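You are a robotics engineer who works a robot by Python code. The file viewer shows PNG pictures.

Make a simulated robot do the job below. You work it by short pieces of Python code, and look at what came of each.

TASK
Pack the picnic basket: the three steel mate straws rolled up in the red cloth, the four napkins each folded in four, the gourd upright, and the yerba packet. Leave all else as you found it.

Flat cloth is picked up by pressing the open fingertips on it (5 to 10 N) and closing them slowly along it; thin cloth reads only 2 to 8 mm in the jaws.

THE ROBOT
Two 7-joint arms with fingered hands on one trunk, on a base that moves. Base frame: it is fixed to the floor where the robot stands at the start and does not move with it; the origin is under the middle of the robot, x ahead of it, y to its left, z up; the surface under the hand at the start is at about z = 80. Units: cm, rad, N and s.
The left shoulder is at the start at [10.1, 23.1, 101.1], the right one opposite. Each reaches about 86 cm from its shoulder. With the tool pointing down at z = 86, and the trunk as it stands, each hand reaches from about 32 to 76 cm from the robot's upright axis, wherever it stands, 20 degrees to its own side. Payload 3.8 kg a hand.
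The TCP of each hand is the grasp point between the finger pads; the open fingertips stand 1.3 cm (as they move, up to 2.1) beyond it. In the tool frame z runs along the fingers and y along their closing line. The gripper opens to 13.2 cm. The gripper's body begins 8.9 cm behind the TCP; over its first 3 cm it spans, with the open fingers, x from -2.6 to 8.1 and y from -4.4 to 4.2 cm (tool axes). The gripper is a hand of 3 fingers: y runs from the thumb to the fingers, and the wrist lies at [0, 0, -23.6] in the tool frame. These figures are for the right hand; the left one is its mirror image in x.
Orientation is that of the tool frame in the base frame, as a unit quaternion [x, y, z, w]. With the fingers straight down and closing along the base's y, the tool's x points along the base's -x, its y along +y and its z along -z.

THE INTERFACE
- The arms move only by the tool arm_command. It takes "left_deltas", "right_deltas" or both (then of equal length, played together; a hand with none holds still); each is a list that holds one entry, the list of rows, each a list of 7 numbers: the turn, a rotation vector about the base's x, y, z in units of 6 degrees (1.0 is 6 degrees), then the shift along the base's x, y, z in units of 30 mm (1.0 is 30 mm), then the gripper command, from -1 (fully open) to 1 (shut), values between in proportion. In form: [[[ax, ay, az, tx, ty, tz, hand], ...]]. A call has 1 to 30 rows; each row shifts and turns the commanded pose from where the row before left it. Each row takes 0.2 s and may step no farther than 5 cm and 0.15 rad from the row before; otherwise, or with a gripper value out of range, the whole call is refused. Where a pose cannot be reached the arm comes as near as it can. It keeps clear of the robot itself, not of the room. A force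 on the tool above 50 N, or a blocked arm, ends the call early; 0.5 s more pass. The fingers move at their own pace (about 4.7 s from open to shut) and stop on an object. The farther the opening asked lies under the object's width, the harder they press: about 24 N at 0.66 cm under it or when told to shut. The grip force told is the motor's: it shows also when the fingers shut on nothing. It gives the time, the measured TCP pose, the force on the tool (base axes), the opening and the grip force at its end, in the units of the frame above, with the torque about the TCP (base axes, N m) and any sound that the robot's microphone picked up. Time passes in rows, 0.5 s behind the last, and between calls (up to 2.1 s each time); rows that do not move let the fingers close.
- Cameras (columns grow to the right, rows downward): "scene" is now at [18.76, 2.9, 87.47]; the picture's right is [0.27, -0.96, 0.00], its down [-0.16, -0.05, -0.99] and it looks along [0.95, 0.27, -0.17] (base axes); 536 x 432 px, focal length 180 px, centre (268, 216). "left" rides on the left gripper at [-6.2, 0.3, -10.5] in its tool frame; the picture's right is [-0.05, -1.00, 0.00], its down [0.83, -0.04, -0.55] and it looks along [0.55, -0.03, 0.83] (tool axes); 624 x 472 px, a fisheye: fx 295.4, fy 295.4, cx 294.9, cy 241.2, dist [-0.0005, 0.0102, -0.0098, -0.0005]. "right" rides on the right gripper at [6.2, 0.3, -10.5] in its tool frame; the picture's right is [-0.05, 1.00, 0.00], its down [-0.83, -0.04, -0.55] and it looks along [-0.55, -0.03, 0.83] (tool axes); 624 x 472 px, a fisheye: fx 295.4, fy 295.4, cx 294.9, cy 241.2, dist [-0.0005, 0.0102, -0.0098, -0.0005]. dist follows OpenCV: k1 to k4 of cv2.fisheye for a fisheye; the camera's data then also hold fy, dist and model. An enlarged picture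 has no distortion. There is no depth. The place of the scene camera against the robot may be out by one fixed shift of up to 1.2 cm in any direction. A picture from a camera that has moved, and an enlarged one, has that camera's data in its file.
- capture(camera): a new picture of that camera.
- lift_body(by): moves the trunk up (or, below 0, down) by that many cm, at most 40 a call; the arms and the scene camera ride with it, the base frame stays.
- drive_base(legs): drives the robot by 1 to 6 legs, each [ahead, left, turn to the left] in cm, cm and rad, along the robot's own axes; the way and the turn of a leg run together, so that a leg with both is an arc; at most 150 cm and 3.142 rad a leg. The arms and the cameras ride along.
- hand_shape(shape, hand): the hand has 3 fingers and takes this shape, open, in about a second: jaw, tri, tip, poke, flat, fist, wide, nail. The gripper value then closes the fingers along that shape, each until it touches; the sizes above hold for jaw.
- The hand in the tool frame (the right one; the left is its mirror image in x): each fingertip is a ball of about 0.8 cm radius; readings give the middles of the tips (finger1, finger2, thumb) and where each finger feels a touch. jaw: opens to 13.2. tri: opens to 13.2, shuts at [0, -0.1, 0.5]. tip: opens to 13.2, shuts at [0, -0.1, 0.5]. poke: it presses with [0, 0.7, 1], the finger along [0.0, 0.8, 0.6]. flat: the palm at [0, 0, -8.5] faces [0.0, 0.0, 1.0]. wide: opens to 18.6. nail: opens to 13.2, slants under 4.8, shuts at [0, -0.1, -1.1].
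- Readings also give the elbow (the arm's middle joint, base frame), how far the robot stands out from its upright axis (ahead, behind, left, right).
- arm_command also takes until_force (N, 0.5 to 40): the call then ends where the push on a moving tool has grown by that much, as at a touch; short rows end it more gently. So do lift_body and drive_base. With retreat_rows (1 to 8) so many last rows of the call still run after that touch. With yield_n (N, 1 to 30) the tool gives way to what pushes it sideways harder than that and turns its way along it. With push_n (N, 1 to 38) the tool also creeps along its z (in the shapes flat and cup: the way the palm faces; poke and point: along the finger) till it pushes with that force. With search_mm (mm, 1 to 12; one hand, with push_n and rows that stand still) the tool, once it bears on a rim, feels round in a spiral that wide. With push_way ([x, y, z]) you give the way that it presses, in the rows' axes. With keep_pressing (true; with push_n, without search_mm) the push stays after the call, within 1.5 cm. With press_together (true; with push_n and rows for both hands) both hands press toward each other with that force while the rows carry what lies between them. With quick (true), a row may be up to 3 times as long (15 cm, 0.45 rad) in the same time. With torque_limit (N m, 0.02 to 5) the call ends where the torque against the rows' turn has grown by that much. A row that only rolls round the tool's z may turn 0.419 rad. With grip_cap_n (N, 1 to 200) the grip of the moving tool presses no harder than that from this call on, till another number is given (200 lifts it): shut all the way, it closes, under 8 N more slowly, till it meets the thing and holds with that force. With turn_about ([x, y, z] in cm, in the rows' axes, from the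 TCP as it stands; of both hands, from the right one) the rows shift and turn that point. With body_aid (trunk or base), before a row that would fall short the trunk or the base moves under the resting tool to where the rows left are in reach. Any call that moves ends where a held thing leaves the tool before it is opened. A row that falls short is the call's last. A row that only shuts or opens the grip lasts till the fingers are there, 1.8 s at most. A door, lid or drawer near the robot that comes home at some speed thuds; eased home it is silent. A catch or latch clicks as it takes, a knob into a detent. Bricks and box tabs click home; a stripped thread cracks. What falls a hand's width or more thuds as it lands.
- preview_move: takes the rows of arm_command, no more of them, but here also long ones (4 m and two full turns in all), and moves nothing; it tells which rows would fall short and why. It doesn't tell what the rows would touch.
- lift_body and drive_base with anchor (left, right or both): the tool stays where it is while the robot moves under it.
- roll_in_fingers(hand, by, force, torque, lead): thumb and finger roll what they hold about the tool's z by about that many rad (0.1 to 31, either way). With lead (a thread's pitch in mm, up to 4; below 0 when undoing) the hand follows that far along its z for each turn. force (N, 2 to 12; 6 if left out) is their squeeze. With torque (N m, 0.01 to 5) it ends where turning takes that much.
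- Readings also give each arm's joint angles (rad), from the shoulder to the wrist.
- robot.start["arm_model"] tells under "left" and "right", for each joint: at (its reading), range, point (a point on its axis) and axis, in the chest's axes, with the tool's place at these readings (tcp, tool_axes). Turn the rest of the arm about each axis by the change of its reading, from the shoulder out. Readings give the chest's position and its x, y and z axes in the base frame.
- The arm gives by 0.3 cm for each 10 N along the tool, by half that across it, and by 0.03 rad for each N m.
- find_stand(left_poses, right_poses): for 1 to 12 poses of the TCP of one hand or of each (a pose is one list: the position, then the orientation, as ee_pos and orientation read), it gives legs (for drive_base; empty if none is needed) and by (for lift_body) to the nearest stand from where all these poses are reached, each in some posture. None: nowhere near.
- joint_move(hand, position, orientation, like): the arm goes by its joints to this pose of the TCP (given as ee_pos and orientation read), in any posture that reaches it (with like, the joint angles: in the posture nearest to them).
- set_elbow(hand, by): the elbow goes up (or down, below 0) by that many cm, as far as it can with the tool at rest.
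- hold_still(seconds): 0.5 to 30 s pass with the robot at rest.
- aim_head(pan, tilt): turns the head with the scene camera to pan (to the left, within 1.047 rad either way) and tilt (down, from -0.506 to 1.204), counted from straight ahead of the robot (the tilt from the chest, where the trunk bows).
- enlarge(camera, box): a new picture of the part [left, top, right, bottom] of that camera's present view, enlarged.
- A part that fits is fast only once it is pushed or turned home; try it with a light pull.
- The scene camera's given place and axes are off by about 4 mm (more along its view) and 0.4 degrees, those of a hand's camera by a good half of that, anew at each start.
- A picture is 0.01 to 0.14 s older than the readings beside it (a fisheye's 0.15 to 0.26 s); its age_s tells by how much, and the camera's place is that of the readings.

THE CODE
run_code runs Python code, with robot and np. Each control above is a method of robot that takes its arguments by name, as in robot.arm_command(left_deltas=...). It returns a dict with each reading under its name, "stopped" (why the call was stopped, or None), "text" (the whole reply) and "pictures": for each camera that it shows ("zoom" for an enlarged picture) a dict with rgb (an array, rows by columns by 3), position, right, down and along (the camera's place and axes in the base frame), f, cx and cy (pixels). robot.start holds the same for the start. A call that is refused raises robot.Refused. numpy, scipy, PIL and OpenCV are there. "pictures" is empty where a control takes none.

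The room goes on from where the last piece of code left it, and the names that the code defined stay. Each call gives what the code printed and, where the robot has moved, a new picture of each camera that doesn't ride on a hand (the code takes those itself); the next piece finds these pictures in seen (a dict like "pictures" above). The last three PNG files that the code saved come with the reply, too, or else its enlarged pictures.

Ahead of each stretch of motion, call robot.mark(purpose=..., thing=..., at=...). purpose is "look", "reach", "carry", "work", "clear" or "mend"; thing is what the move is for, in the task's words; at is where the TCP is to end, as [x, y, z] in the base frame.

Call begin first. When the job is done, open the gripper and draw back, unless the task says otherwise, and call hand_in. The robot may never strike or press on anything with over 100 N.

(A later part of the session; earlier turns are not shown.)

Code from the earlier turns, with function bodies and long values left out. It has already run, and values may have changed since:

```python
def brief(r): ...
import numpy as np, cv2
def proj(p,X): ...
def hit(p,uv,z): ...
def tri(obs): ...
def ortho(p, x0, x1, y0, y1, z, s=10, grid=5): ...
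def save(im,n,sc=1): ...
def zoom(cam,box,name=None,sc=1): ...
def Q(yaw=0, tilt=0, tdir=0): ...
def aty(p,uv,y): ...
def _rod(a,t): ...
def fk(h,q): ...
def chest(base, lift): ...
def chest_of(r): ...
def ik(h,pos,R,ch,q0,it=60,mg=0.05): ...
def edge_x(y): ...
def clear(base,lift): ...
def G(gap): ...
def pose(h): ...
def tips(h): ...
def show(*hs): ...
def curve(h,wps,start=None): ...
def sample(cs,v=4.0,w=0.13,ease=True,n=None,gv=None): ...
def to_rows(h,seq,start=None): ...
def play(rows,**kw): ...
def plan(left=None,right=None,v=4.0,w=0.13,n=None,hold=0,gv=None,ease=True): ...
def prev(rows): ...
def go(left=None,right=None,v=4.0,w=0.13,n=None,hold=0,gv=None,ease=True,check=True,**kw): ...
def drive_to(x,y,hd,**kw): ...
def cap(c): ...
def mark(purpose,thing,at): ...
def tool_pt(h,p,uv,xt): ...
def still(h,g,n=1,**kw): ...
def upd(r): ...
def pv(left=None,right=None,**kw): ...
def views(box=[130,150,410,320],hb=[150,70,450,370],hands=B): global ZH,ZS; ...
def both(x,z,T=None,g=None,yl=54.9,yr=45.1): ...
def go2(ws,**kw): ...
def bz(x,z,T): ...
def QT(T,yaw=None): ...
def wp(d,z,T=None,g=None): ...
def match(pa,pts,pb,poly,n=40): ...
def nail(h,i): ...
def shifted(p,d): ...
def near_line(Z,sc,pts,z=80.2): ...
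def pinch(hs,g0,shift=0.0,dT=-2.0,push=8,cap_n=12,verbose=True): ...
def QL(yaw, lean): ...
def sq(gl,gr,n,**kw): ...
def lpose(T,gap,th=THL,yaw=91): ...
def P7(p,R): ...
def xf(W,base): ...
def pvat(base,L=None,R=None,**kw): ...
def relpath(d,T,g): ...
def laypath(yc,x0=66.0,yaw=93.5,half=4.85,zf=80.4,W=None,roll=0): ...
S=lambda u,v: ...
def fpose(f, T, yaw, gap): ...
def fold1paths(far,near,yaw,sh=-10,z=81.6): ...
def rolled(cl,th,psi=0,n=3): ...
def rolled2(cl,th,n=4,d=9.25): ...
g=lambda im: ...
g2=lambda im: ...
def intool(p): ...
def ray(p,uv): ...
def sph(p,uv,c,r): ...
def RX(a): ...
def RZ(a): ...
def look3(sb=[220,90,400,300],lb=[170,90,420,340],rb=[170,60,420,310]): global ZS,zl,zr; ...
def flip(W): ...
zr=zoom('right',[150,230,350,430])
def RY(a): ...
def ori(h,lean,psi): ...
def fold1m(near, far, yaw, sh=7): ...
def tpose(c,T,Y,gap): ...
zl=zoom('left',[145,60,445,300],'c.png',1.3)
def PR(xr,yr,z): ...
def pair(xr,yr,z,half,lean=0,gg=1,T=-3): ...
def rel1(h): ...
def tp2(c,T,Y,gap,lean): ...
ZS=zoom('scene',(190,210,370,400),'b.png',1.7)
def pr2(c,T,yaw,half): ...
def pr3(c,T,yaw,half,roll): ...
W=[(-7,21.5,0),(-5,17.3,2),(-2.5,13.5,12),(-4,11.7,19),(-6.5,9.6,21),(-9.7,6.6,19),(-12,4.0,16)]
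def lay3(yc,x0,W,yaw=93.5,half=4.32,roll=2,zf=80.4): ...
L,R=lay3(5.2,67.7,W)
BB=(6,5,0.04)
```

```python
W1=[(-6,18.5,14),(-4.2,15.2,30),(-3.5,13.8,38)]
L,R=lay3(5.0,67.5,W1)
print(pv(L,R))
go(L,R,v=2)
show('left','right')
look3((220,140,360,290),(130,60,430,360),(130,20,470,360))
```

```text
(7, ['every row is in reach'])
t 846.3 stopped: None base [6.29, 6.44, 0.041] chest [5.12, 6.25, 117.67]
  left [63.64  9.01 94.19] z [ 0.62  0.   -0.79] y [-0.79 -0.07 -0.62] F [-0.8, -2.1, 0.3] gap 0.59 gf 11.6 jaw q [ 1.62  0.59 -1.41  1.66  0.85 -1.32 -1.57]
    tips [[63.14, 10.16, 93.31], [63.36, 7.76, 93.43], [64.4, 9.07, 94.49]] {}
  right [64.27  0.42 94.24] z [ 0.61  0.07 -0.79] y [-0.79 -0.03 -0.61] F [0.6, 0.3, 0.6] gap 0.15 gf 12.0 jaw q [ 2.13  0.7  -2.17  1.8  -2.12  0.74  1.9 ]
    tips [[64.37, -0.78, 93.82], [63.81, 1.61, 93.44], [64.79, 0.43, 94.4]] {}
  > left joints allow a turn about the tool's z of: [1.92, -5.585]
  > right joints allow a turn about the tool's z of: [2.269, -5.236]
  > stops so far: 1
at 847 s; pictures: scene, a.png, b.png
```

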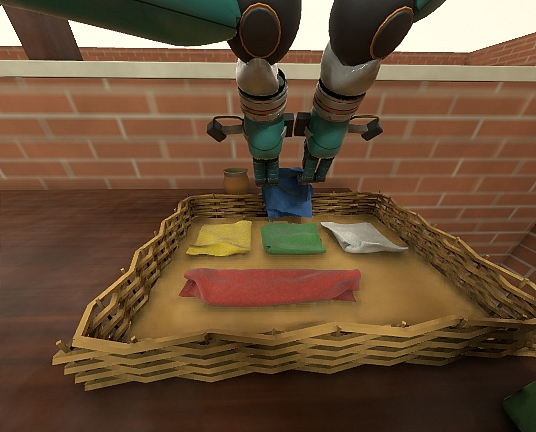

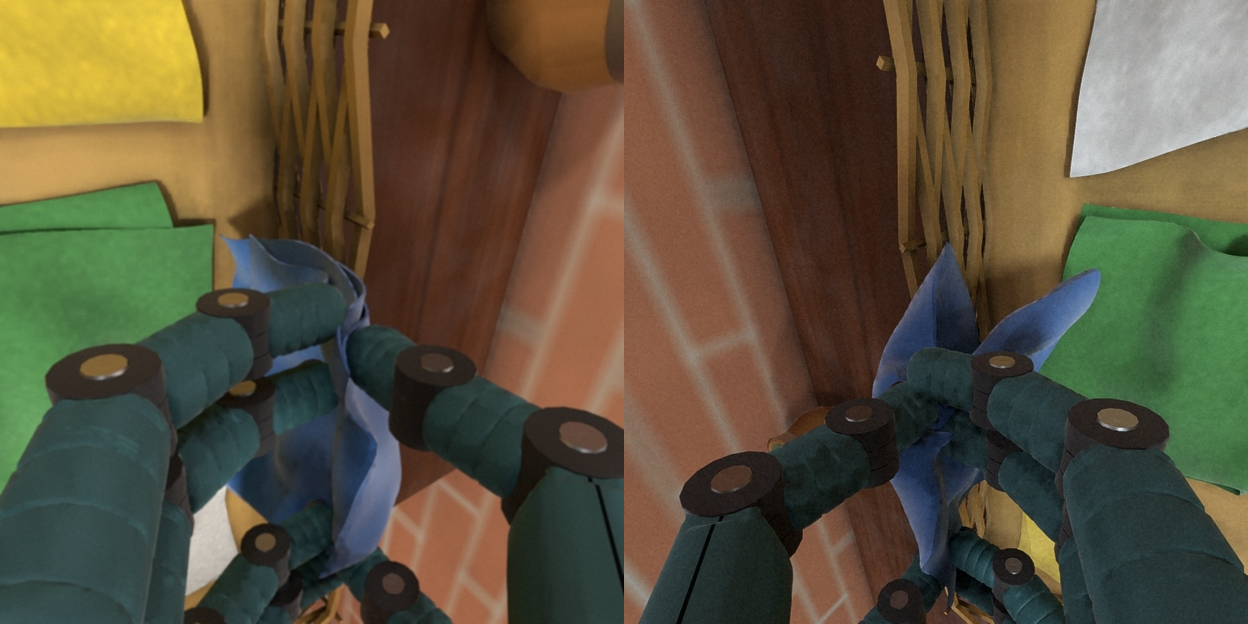

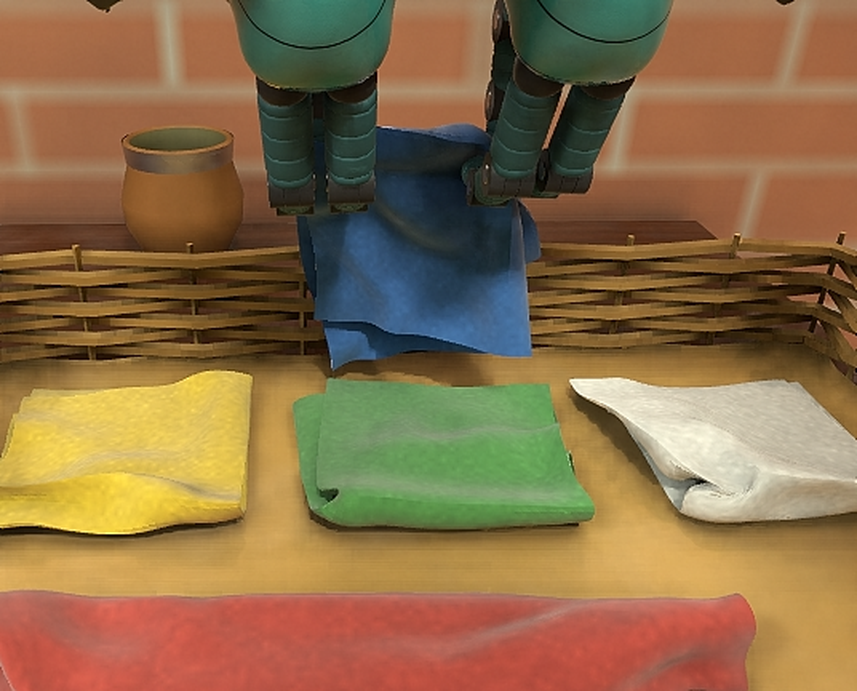

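```python
print('near right',tri([(zr,(1100-624,270)),(ZS,(531/1.6,356/1.6))]))
print('far right',tri([(zr,(947-624,241)),(ZS,(540/1.6,257/1.6))]))
print('near inner left',tri([(zl,(221,237)),(ZS,(332/1.6,369/1.6))]))
print('near outer left',tri([(zl,(236,280)),(ZS,(315/1.6,320/1.6))]))
```

```text
near right (array([62.23, -1.73, 85.6 ]), array([0.58, 0.58]))
far right (array([67.76, -2.76, 88.43]), array([0.55, 0.55]))
near inner left (array([65.54,  8.61, 82.97]), array([0.13, 0.13]))
near outer left (array([63.87,  8.96, 87.06]), array([0.4, 0.4]))
at 847 s; pictures: none, as the robot has not moved
```

```python
W2=[(-4.2,11.8,42),(-6.2,10.2,43),(-8.6,8.5,38)]
W3=[(-10.7,6.3,28),(-12.3,4.2,17)]
L,R=lay3(4.9,68,W2+W3)
print(pv(L,R))
mark('carry','blue napkin',list(L[-1][0].round(1)))
go(L[:3],R[:3],v=1.6)
show('left','right')
look3((220,160,360,290),(130,60,430,360),(130,20,470,360))
```

```text
(6, ['every row is in reach'])
t 849.3 stopped: None base [6.29, 6.44, 0.041] chest [5.1, 6.25, 117.68]
  left [59.25  8.74 88.97] z [ 0.62  0.02 -0.79] y [-0.78 -0.07 -0.62] F [-0.8, -2.2, 0.3] gap 0.59 gf 12.0 jaw q [ 1.54  0.56 -1.49  1.77  0.73 -1.37 -1.41]
    tips [[58.73, 9.89, 88.1], [58.99, 7.5, 88.2], [60.01, 8.81, 89.28]] {}
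  right [59.72  0.05 88.92] z [ 0.61  0.06 -0.79] y [-0.79 -0.02 -0.61] F [0.7, 0.4, 0.6] gap 0.15 gf 12.2 jaw q [ 2.02  0.69 -2.15  1.93 -2.35  0.86  2.12]
    tips [[59.8, -1.15, 88.5], [59.26, 1.25, 88.12], [60.24, 0.05, 89.08]] {}
  > left joints allow a turn about the tool's z of: [2.443, -4.712]
  > right joints allow a turn about the tool's z of: [2.094, -5.585]
  > stops so far: 1
at 849 s; pictures: scene, a.png, b.png
```

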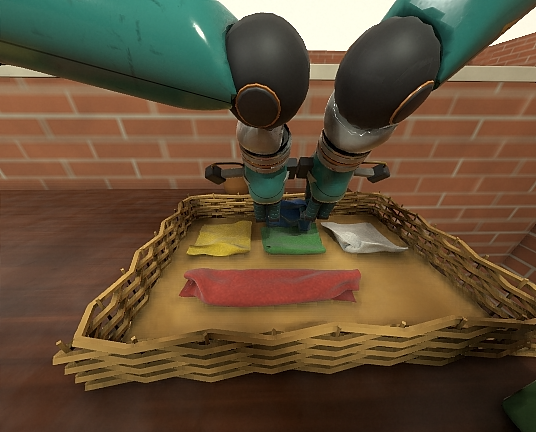

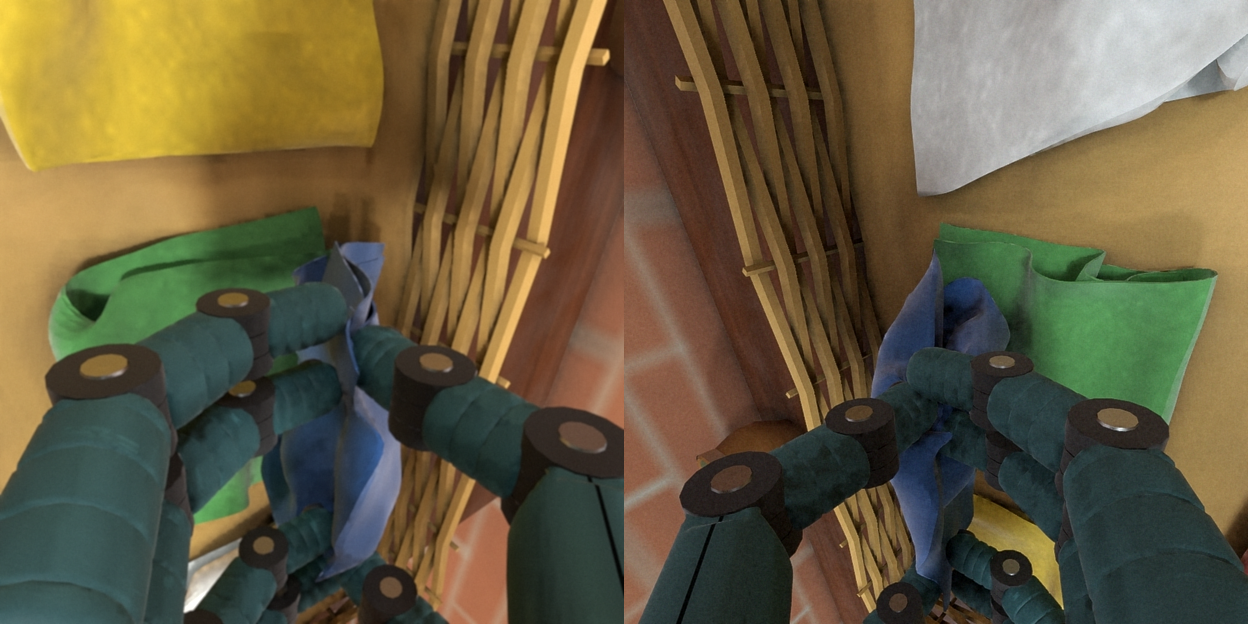

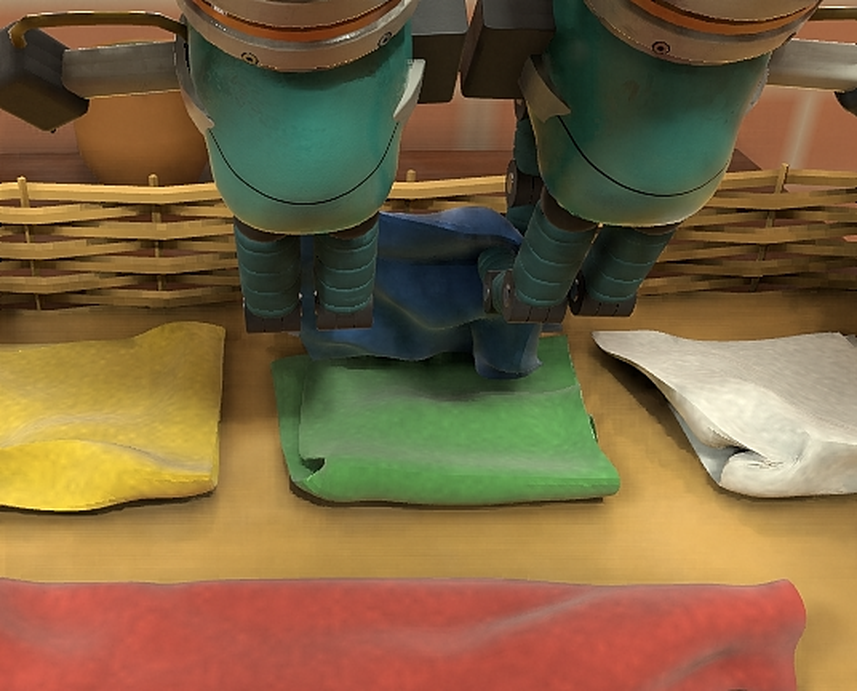

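```python
W3=[(-11,7.0,31),(-12.4,5.4,24),(-13.0,4.2,18)]
L,R=lay3(4.9,68,W3)
go(L,R,v=1.4)
show('left','right')
look3((220,160,360,290),(130,60,470,400),(110,20,470,380))
```

```text
t 851.0 stopped: None base [6.29, 6.44, 0.041] chest [5.05, 6.24, 117.74]
  left [54.72  8.38 84.58] z [ 0.31 -0.02 -0.95] y [-0.95 -0.07 -0.31] F [-0.2, -1.6, 0.7] gap 0.59 gf 11.5 jaw q [ 1.49  0.55 -1.43  1.67  1.08 -1.32 -1.61]
    tips [[53.95, 9.52, 83.9], [54.19, 7.12, 83.99], [55.54, 8.44, 84.6]] {}
  right [55.22 -0.2  84.54] z [ 0.31  0.05 -0.95] y [-0.95 -0.05 -0.31] F [0.1, 0.1, 0.5] gap 0.15 gf 11.4 jaw q [ 2.02  0.65 -2.2   1.82 -1.82  0.66  1.71]
    tips [[55.18, -1.41, 84.13], [54.5, 0.97, 83.92], [55.76, -0.19, 84.52]] {}
  > left joints allow a turn about the tool's z of: [1.571, -5.585]
  > right joints allow a turn about the tool's z of: [1.396, -4.887]
  > stops so far: 1
at 851 s; pictures: scene, a.png, b.png
```

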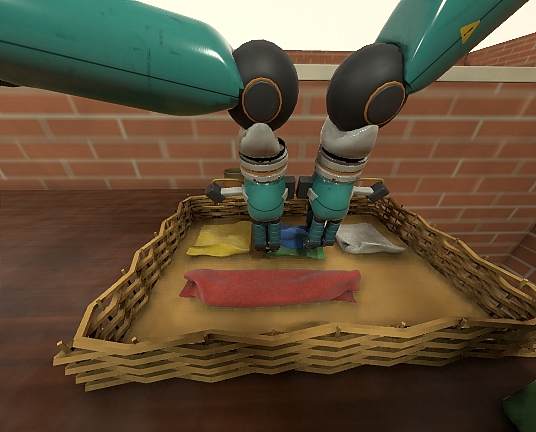

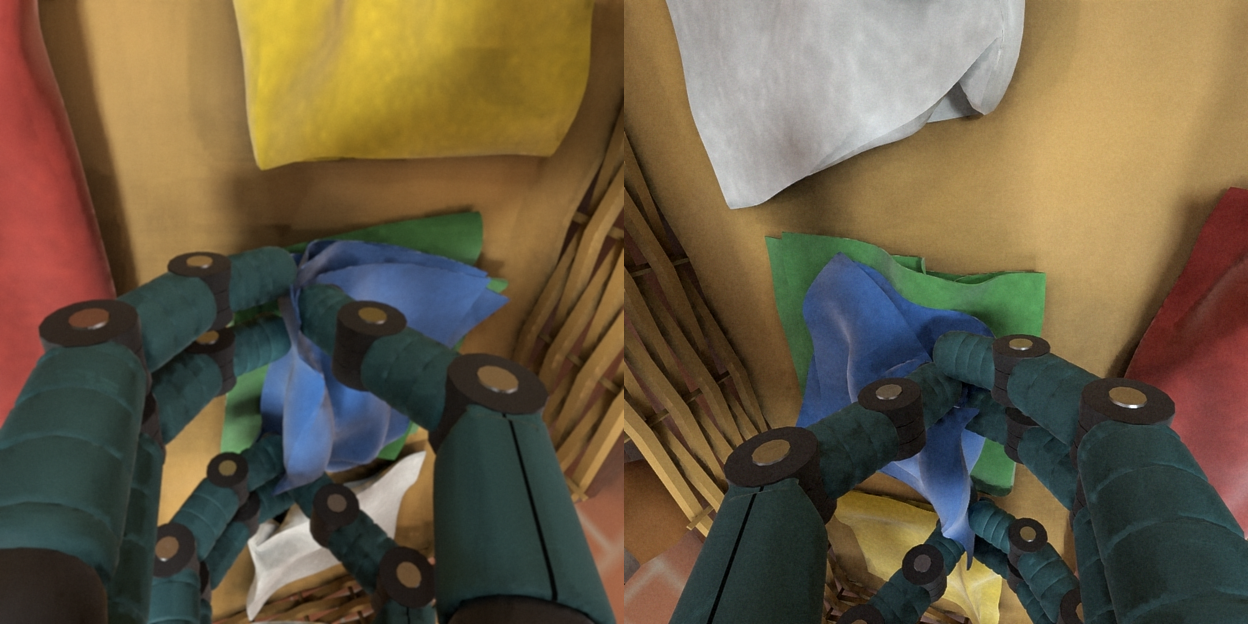

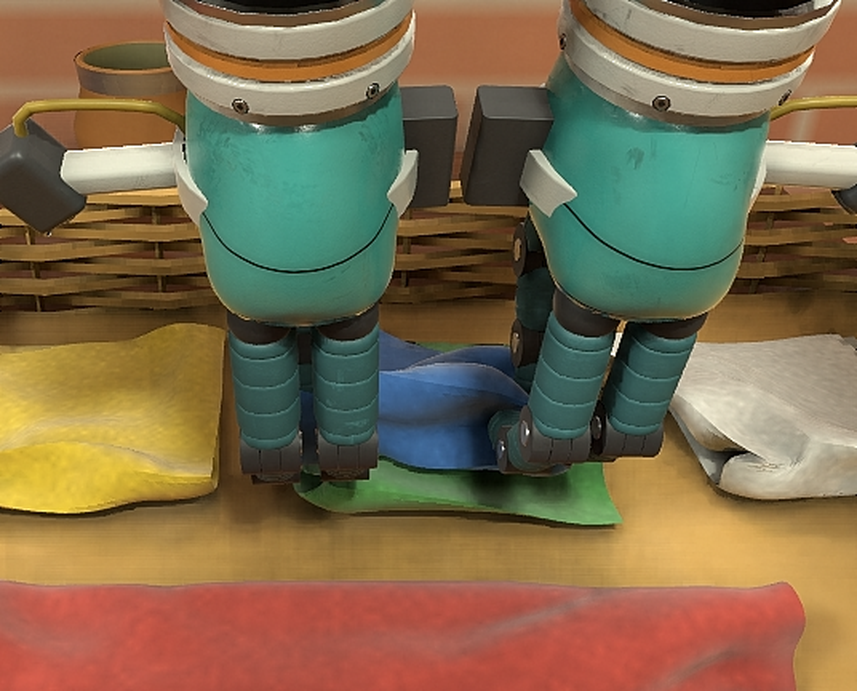

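```python
ZR=zoom('right',(170,130,370,330),'a.png',1.5)
ZL=zoom('left',(230,140,430,340),'b.png',1.5)
```

```text
at 851 s; pictures: a.png, b.png
```

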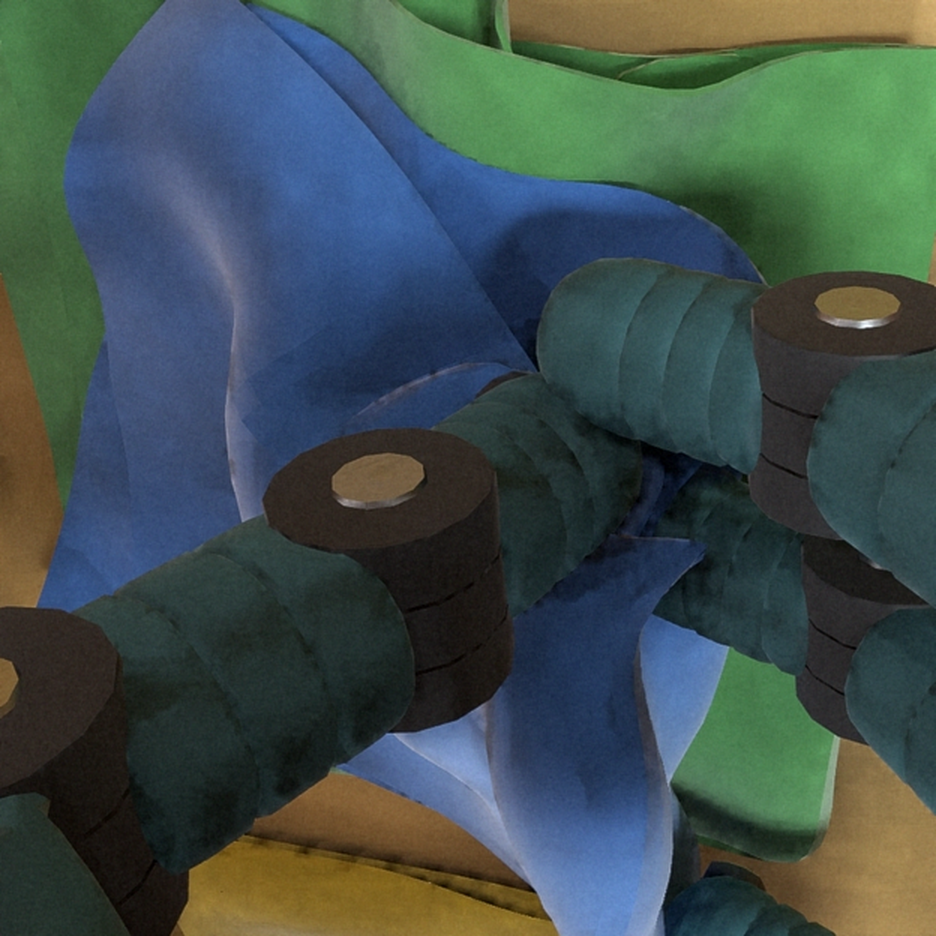

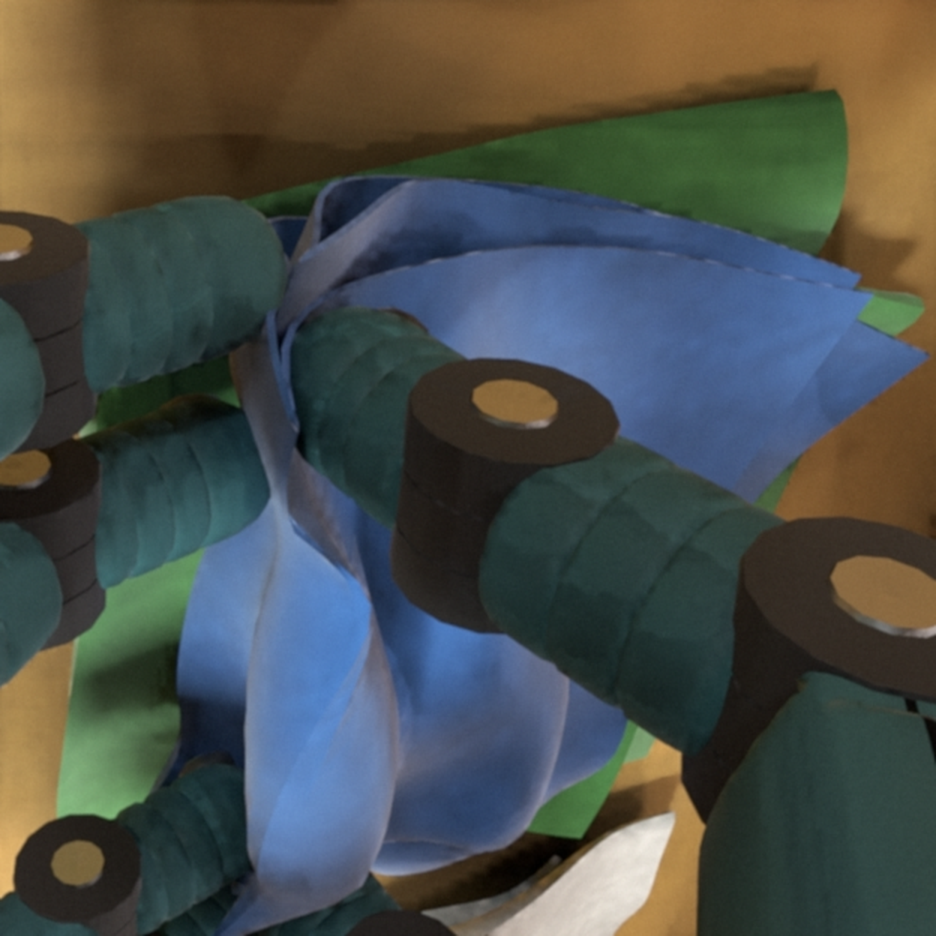

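```python
c=(pose('left')[0]+pose('right')[0])/2
def rp(d,T,gg,half=4.32,roll=2):
    a,b=pr3(c+np.array(d),T,93.5,half,roll); return (a[0],a[1],gg),(b[0],b[1],gg)
ws=[rp((-0.4,0,-0.5),14,1),rp((-0.6,0,-0.2),9,G(2.4)),rp((-1.3,0,1.5),5,G(3.4)),rp((-1.5,0,5),2,G(3.7),4.6,1.5),rp((-0.5,0,11),0,G(3.7),6.0,0)]
mark('clear','blue napkin',list(ws[-1][0][0].round(1)))
go2(ws[:3],n=7); go2(ws[3:],v=3)
show('left','right')
look3((200,190,400,300),(100,20,500,420),(100,20,500,420))
```

```text
t 855.0 stopped: None base [6.29, 6.44, 0.041] chest [5.01, 6.24, 117.78]
  left [54.11 10.04 95.65] z [-0.  0. -1.] y [-1.   -0.06  0.  ] F [-0.1, -0.2, 0.1] gap 3.69 gf 0.0 jaw q [ 1.65  0.58 -1.27  1.47  1.58 -1.57 -1.9 ]
    tips [[51.36, 11.04, 95.13], [51.48, 8.68, 95.14], [56.84, 10.24, 95.31]] {}
  right [54.76 -1.9  95.57] z [ 0.  0. -1.] y [-1.   -0.07 -0.  ] F [-0.2, 0.4, 0.2] gap 3.69 gf 0.1 jaw q [ 2.09  0.79 -1.99  1.62 -1.09  1.06  0.99]
    tips [[52.21, -3.39, 95.04], [52.14, -0.86, 95.06], [57.57, -1.66, 95.19]] {}
  > left joints allow a turn about the tool's z of: [1.047, -4.887]
  > right joints allow a turn about the tool's z of: [2.443, -4.014]
  > stops so far: 1
at 855 s; pictures: scene, a.png, b.png
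```

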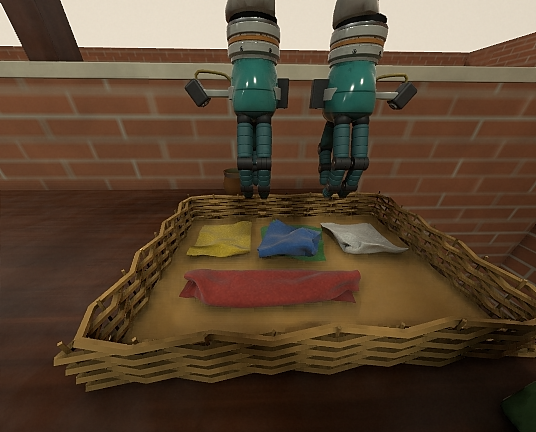

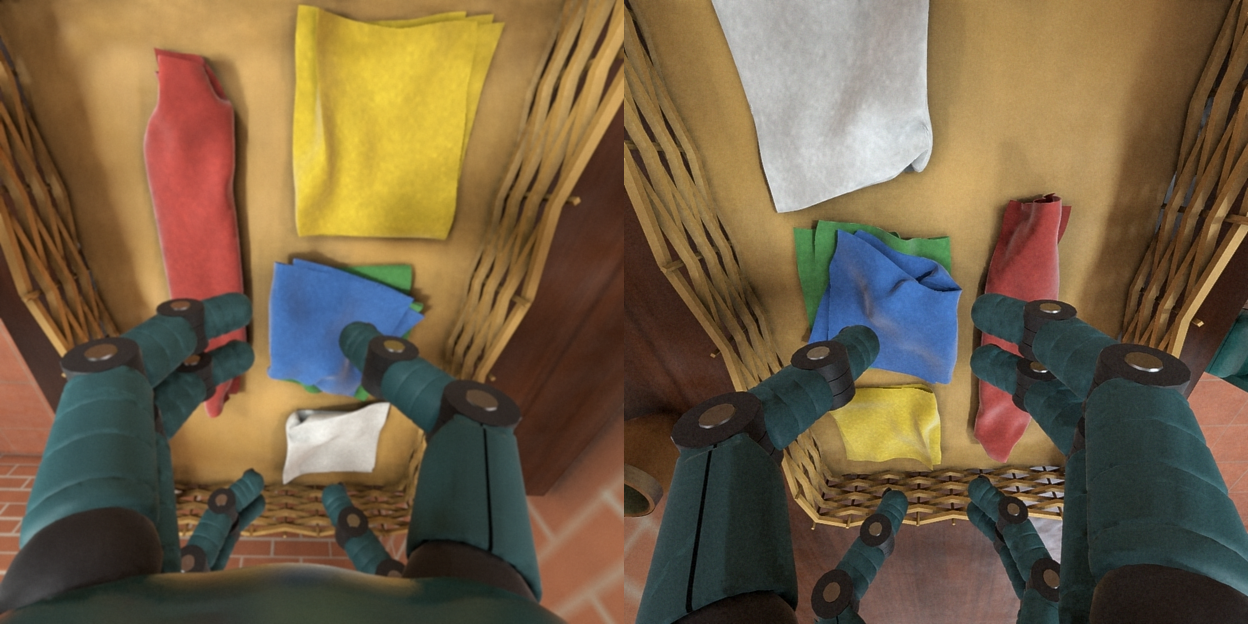

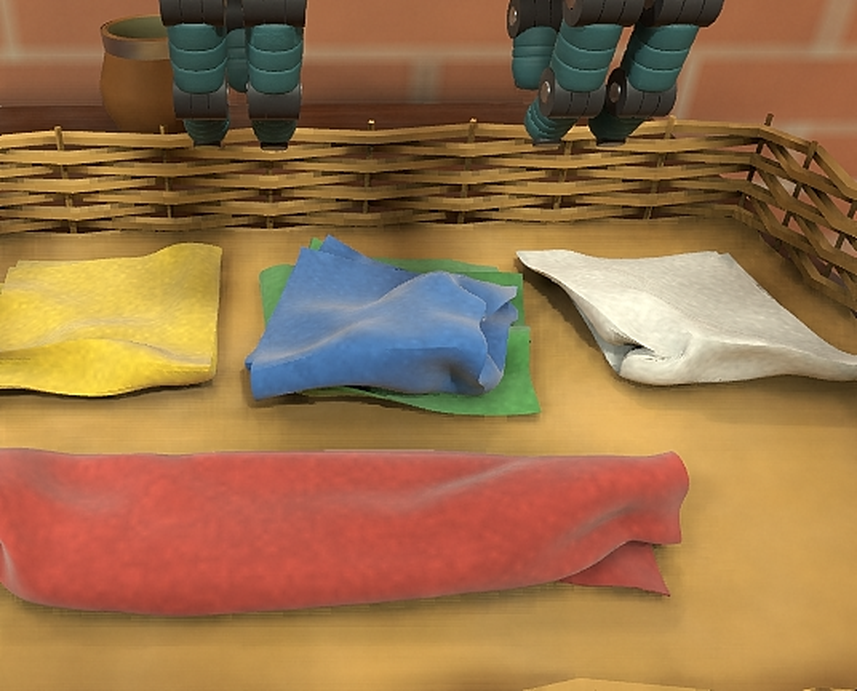

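```python
pl=cap('left'); pr=cap('right')
a=ortho(pl,48,70,-8,14,82.0,s=28,grid=2); b=ortho(pr,48,70,-8,14,82.0,s=28,grid=2)
save(np.hstack([a,b]),'c.png',1)
ZR=zoom('right',(200,140,340,280),'a.png',1.4)
ZS=zoom('scene',(250,205,335,275),'b.png',1.7)
```

```text
at 855 s; pictures: c.png, a.png, b.png
```

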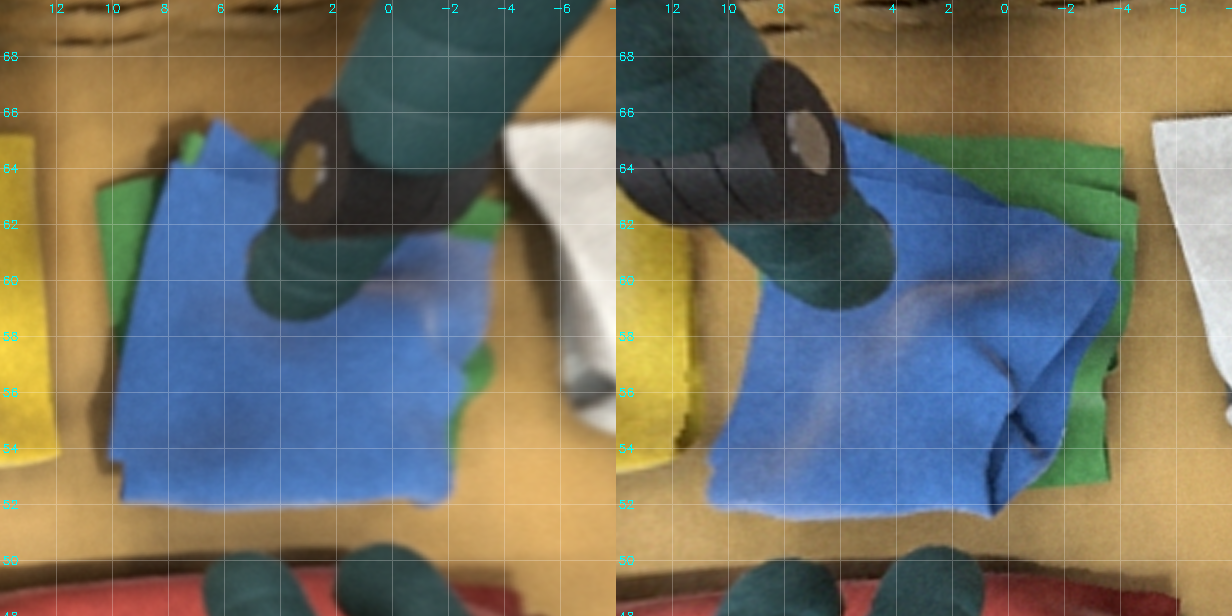

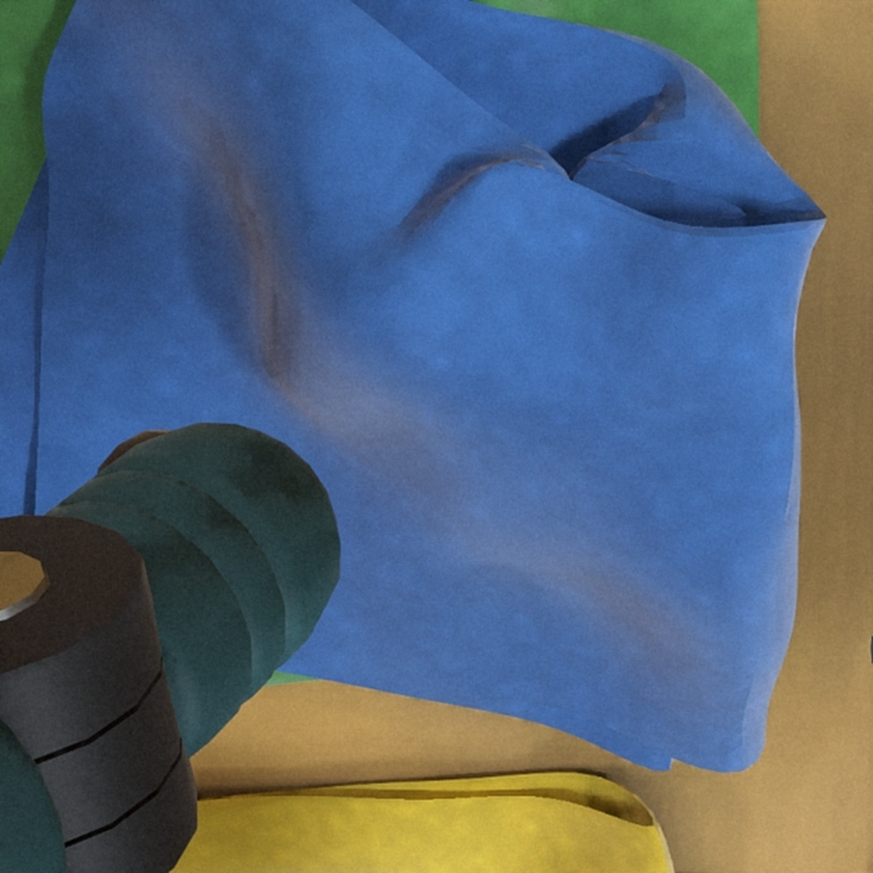

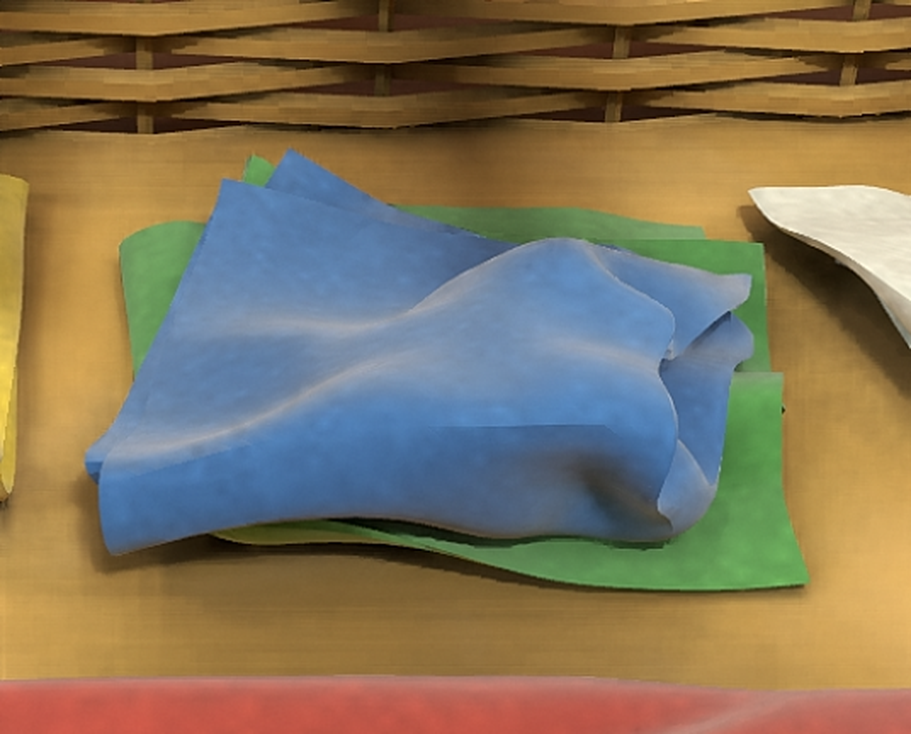

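```python
ZL=zoom('left',(330,170,400,240),'a.png',1.4)
ZR=zoom('right',(195,140,275,220),'c.png',1.4)
```

```text
at 855 s; pictures: a.png, c.png
```

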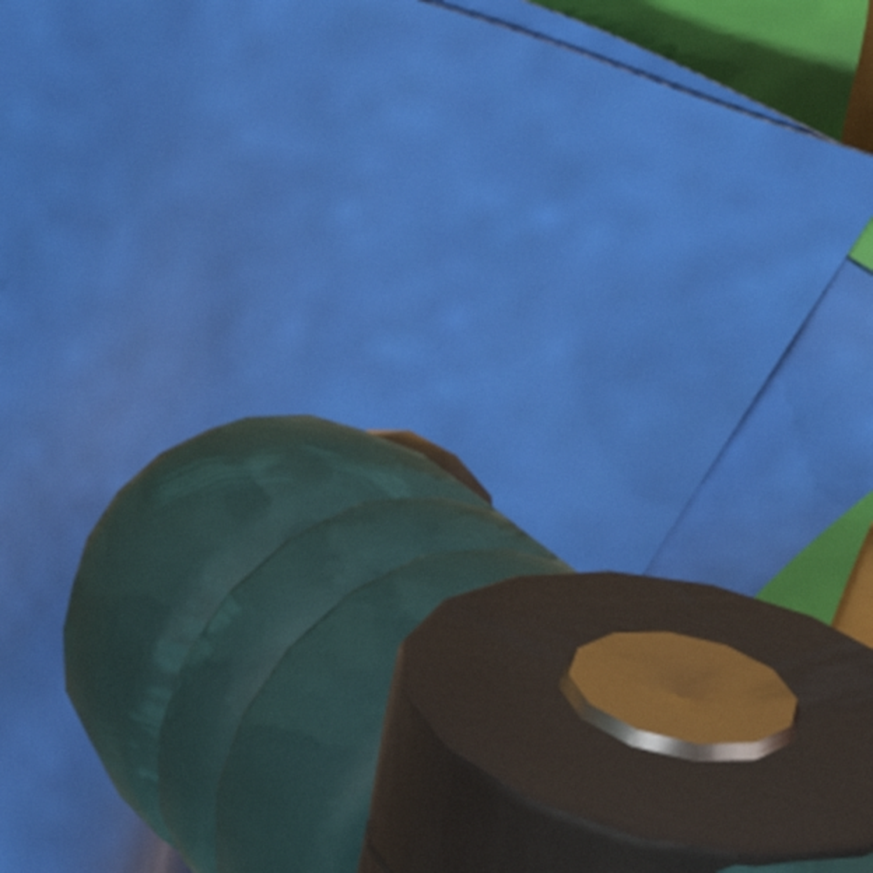

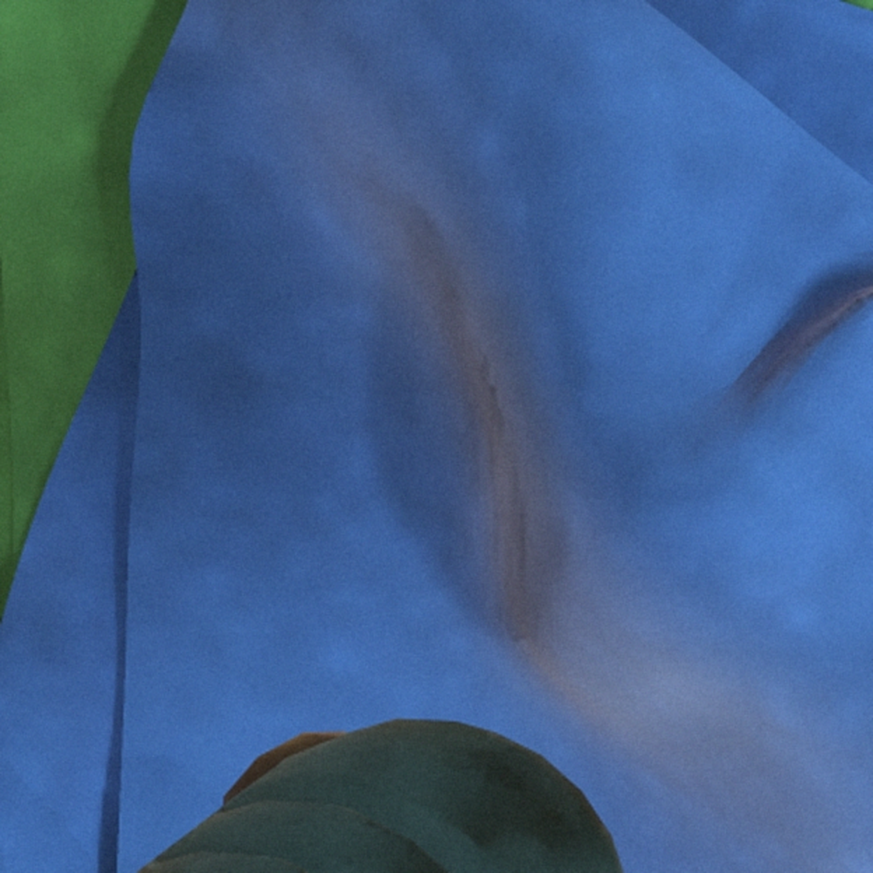

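```python
ZL=zoom('left',(360,140,430,210),'a.png',1.4)
ZR=zoom('right',(165,115,285,235),'c.png',1.4)
```

```text
at 855 s; pictures: a.png, c.png
```

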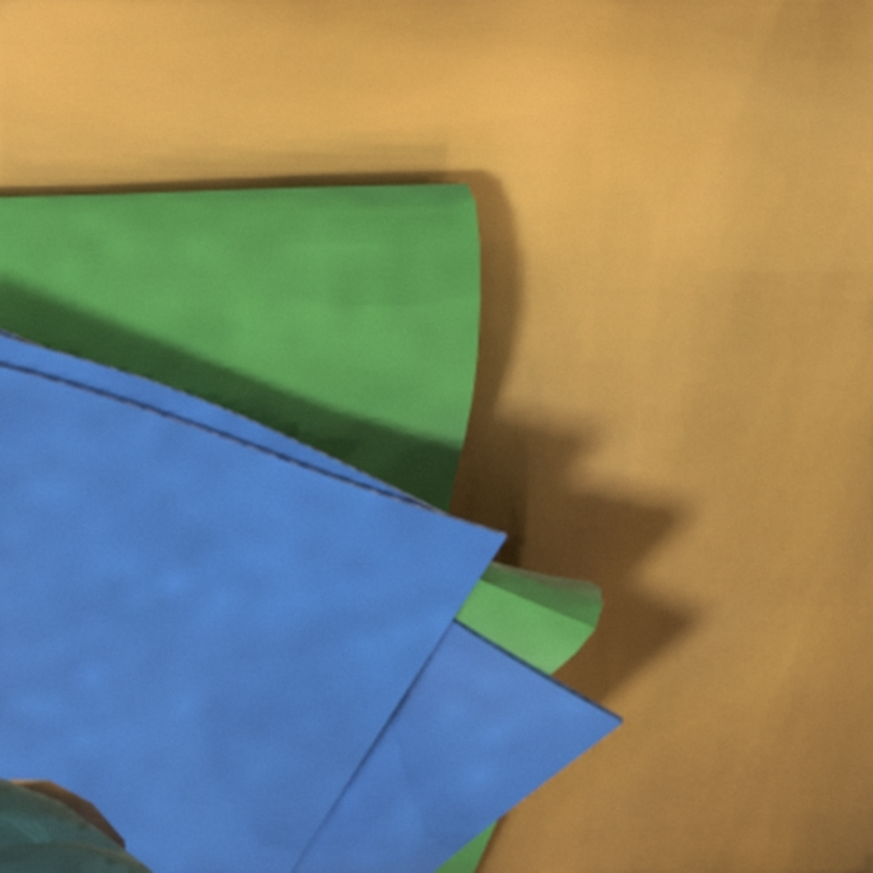

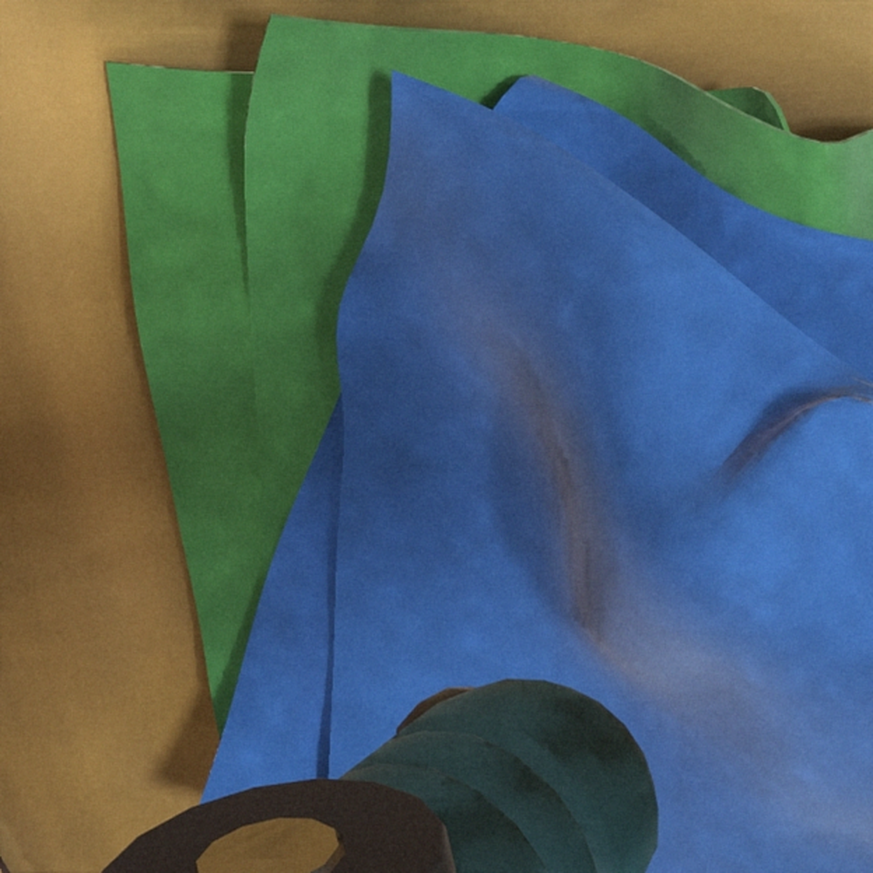

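```python
print('green lower tube end',tri([(ZL,(470/1.4,185/1.4)),(ZS,(122/1.7,243/1.7))]),hit(ZL,(470/1.4,185/1.4),80.6))
print('green top tube end',tri([(ZL,(602/1.4,605/1.4)),(ZS,(252/1.7,155/1.7))]),hit(ZL,(602/1.4,605/1.4),81.8))
print('blue inner corner',tri([(ZL,(622/1.4,719/1.4)),(ZS,(290/1.7,149/1.7))]))
print('blue top corner',tri([(ZL,(506/1.4,535/1.4)),(ZS,(223/1.7,179/1.7))]))
print('green right lower',tri([(ZR,(106/1.4,62/1.4)),(ZS,(703/1.7,227/1.7))]),hit(ZR,(106/1.4,62/1.4),80.6))
print('green right top',tri([(ZR,(272/1.4,16/1.4)),(ZS,(763/1.7,244/1.7))]))
print('blue right top',tri([(ZR,(391/1.4,71/1.4)),(ZS,(750/1.7,275/1.7))]))
print('blue ridge',tri([(ZR,(565/1.4,460/1.4)),(ZS,(565/1.7,240/1.7))]))
ZR2=zoom('right',(200,140,340,280))
print('blue closed corner',tri([(ZR2,(822/1.4,217/1.4)),(ZS,(660/1.7,510/1.7))]),tri([(ZR2,(570/1.4,180/1.4)),(ZS,(662/1.7,365/1.7))]))
```

```text
green lower tube end (array([63.03, 10.52, 82.35]), array([0.16, 0.16])) [63.66 10.26 80.6 ]
green top tube end (array([64.58,  7.68, 83.75]), array([0.24, 0.24])) [65.43  7.21 81.8 ]
blue inner corner (array([65.1 ,  6.76, 83.66]), array([0.19, 0.19]))
blue top corner (array([63.61,  8.25, 83.73]), array([0.15, 0.15]))
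green right lower (array([65.12, -3.58, 81.61]), array([0.48, 0.48])) [65.27 -3.85 80.6 ]
green right top (array([62.62, -4.29, 82.77]), array([0.49, 0.49]))
blue right top (array([61.34, -3.72, 82.79]), array([0.48, 0.48]))
blue ridge (array([59.51,  0.49, 84.55]), array([0.68, 0.68]))
blue closed corner (array([51.94,  0.12, 84.26]), array([0.34, 0.34])) (array([55.26, -0.47, 84.8 ]), array([0.39, 0.39]))
at 855 s; pictures: 1835_zoom.png
```

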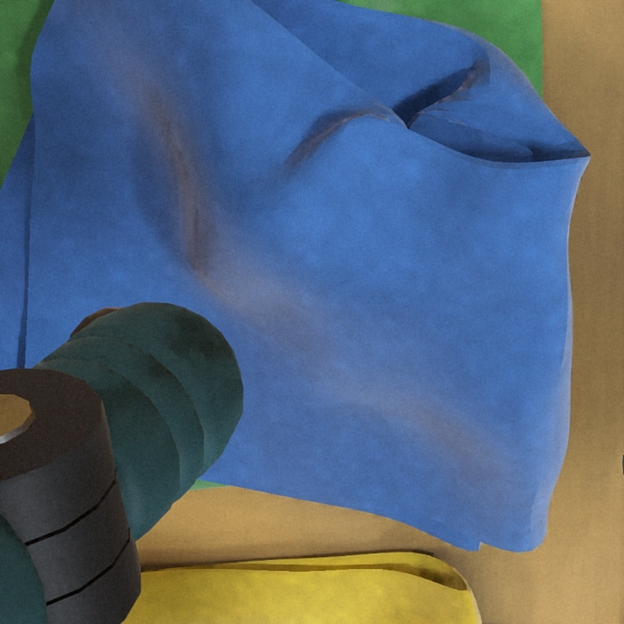

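```python
pl=cap('left'); pr=cap('right'); save(np.hstack([pl['rgb'],pr['rgb']]),'a.png',1)
ZS=zoom('scene',(205,150,265,210),'b.png',1.4)
gx,gy=85.8,19.7
for tilt in (35,45,55):
  for az in (0,-8):
    for yaw in (0,180):
        Rg=Q(yaw+az,tilt,az); zt=Rg.apply([0,0,1]); pg=np.array([gx,gy,85.5])
        mid=(np.array([62,16,100]),Q(45 if yaw==0 else 135,tilt*0.7,0),G(8))
        print(tilt,az,yaw,pv([mid,(pg-zt*12+[0,0,2],Rg,-1),(pg,Rg,-1)],None,v=5))
```

```text
35 0 0 (18, ['left hand would fall short: row 11, 12, 13, 14, 15, 16, 17, 18 (row 11: joint 7 at its end (1 is at the shoulder); short by 1.5 cm and 0.07 rad; the last pose is in reach with the trunk moved by -5.0 cm; with body_aid the robot looks for a place from which the rows are in reach)'])
35 0 180 (17, ['left hand would fall short: row 16, 17 (row 16: the arm is stretched; short by 4.7 cm and 0.0 rad; the last pose is in reach with the trunk moved by -5.0 cm; with body_aid the robot looks for a place from which the rows are in reach)'])
35 -8 0 (19, ['left hand would fall short: row 11, 12, 13, 14, 15, 16, 17, 18, 19 (row 11: joint 7 at its end (1 is at the shoulder); short by 1.2 cm and 0.07 rad; the last pose is in reach with the trunk moved by -5.0 cm; with body_aid the robot looks for a place from which the rows are in reach)'])
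35 -8 180 (16, ['left hand would fall short: row 15, 16 (row 15: the arm is stretched; short by 4.4 cm and 0.0 rad; the last pose is in reach with the trunk moved by -5.0 cm; with body_aid the robot looks for a place from which the rows are in reach)'])
45 0 0 (18, ['left hand would fall short: row 15, 16, 17, 18 (row 15: joint 3, 7 at its end (1 is at the shoulder); short by 2.6 cm and 0.052 rad; the last pose is in reach with the trunk moved by -10.0 cm; with body_aid the robot looks for a place from which the rows are in reach)'])
45 0 180 (17, ['left hand would fall short: row 17 (row 17: the arm is stretched; short by 2.1 cm and 0.0 rad; the last pose is in reach with the trunk moved by -10.0 cm; with body_aid the robot looks for a place from which the rows are in reach)'])
45 -8 0 (19, ['left hand would fall short: row 16, 17, 18, 19 (row 16: joint 3, 7 at its end (1 is at the shoulder); short by 2.4 cm and 0.052 rad; the last pose is in reach with the trunk moved by -10.0 cm; with body_aid the robot looks for a place from which the rows are in reach)'])
45 -8 180 (17, ['left hand would fall short: row 17 (row 17: the arm is stretched; short by 1.8 cm and 0.0 rad; the last pose is in reach with the trunk moved by -10.0 cm; with body_aid the robot looks for a place from which the rows are in reach)'])
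55 0 0 (19, ['left hand would fall short: row 19 (row 19: joint 3, 7 at its end (1 is at the shoulder); short by 1.7 cm and 0.0 rad; another posture of the arm reaches the last pose; with body_aid the robot looks for a place from which the rows are in reach)'])
55 0 180 (18, ['every row is in reach'])
55 -8 0 (19, ['left hand would fall short: row 19 (row 19: joint 3, 7 at its end (1 is at the shoulder); short by 1.2 cm and 0.0 rad; another posture of the arm reaches the last pose; with body_aid the robot looks for a place from which the rows are in reach)'])
55 -8 180 (17, ['every row is in reach'])
at 855 s; pictures: scene, a.png, b.png
```

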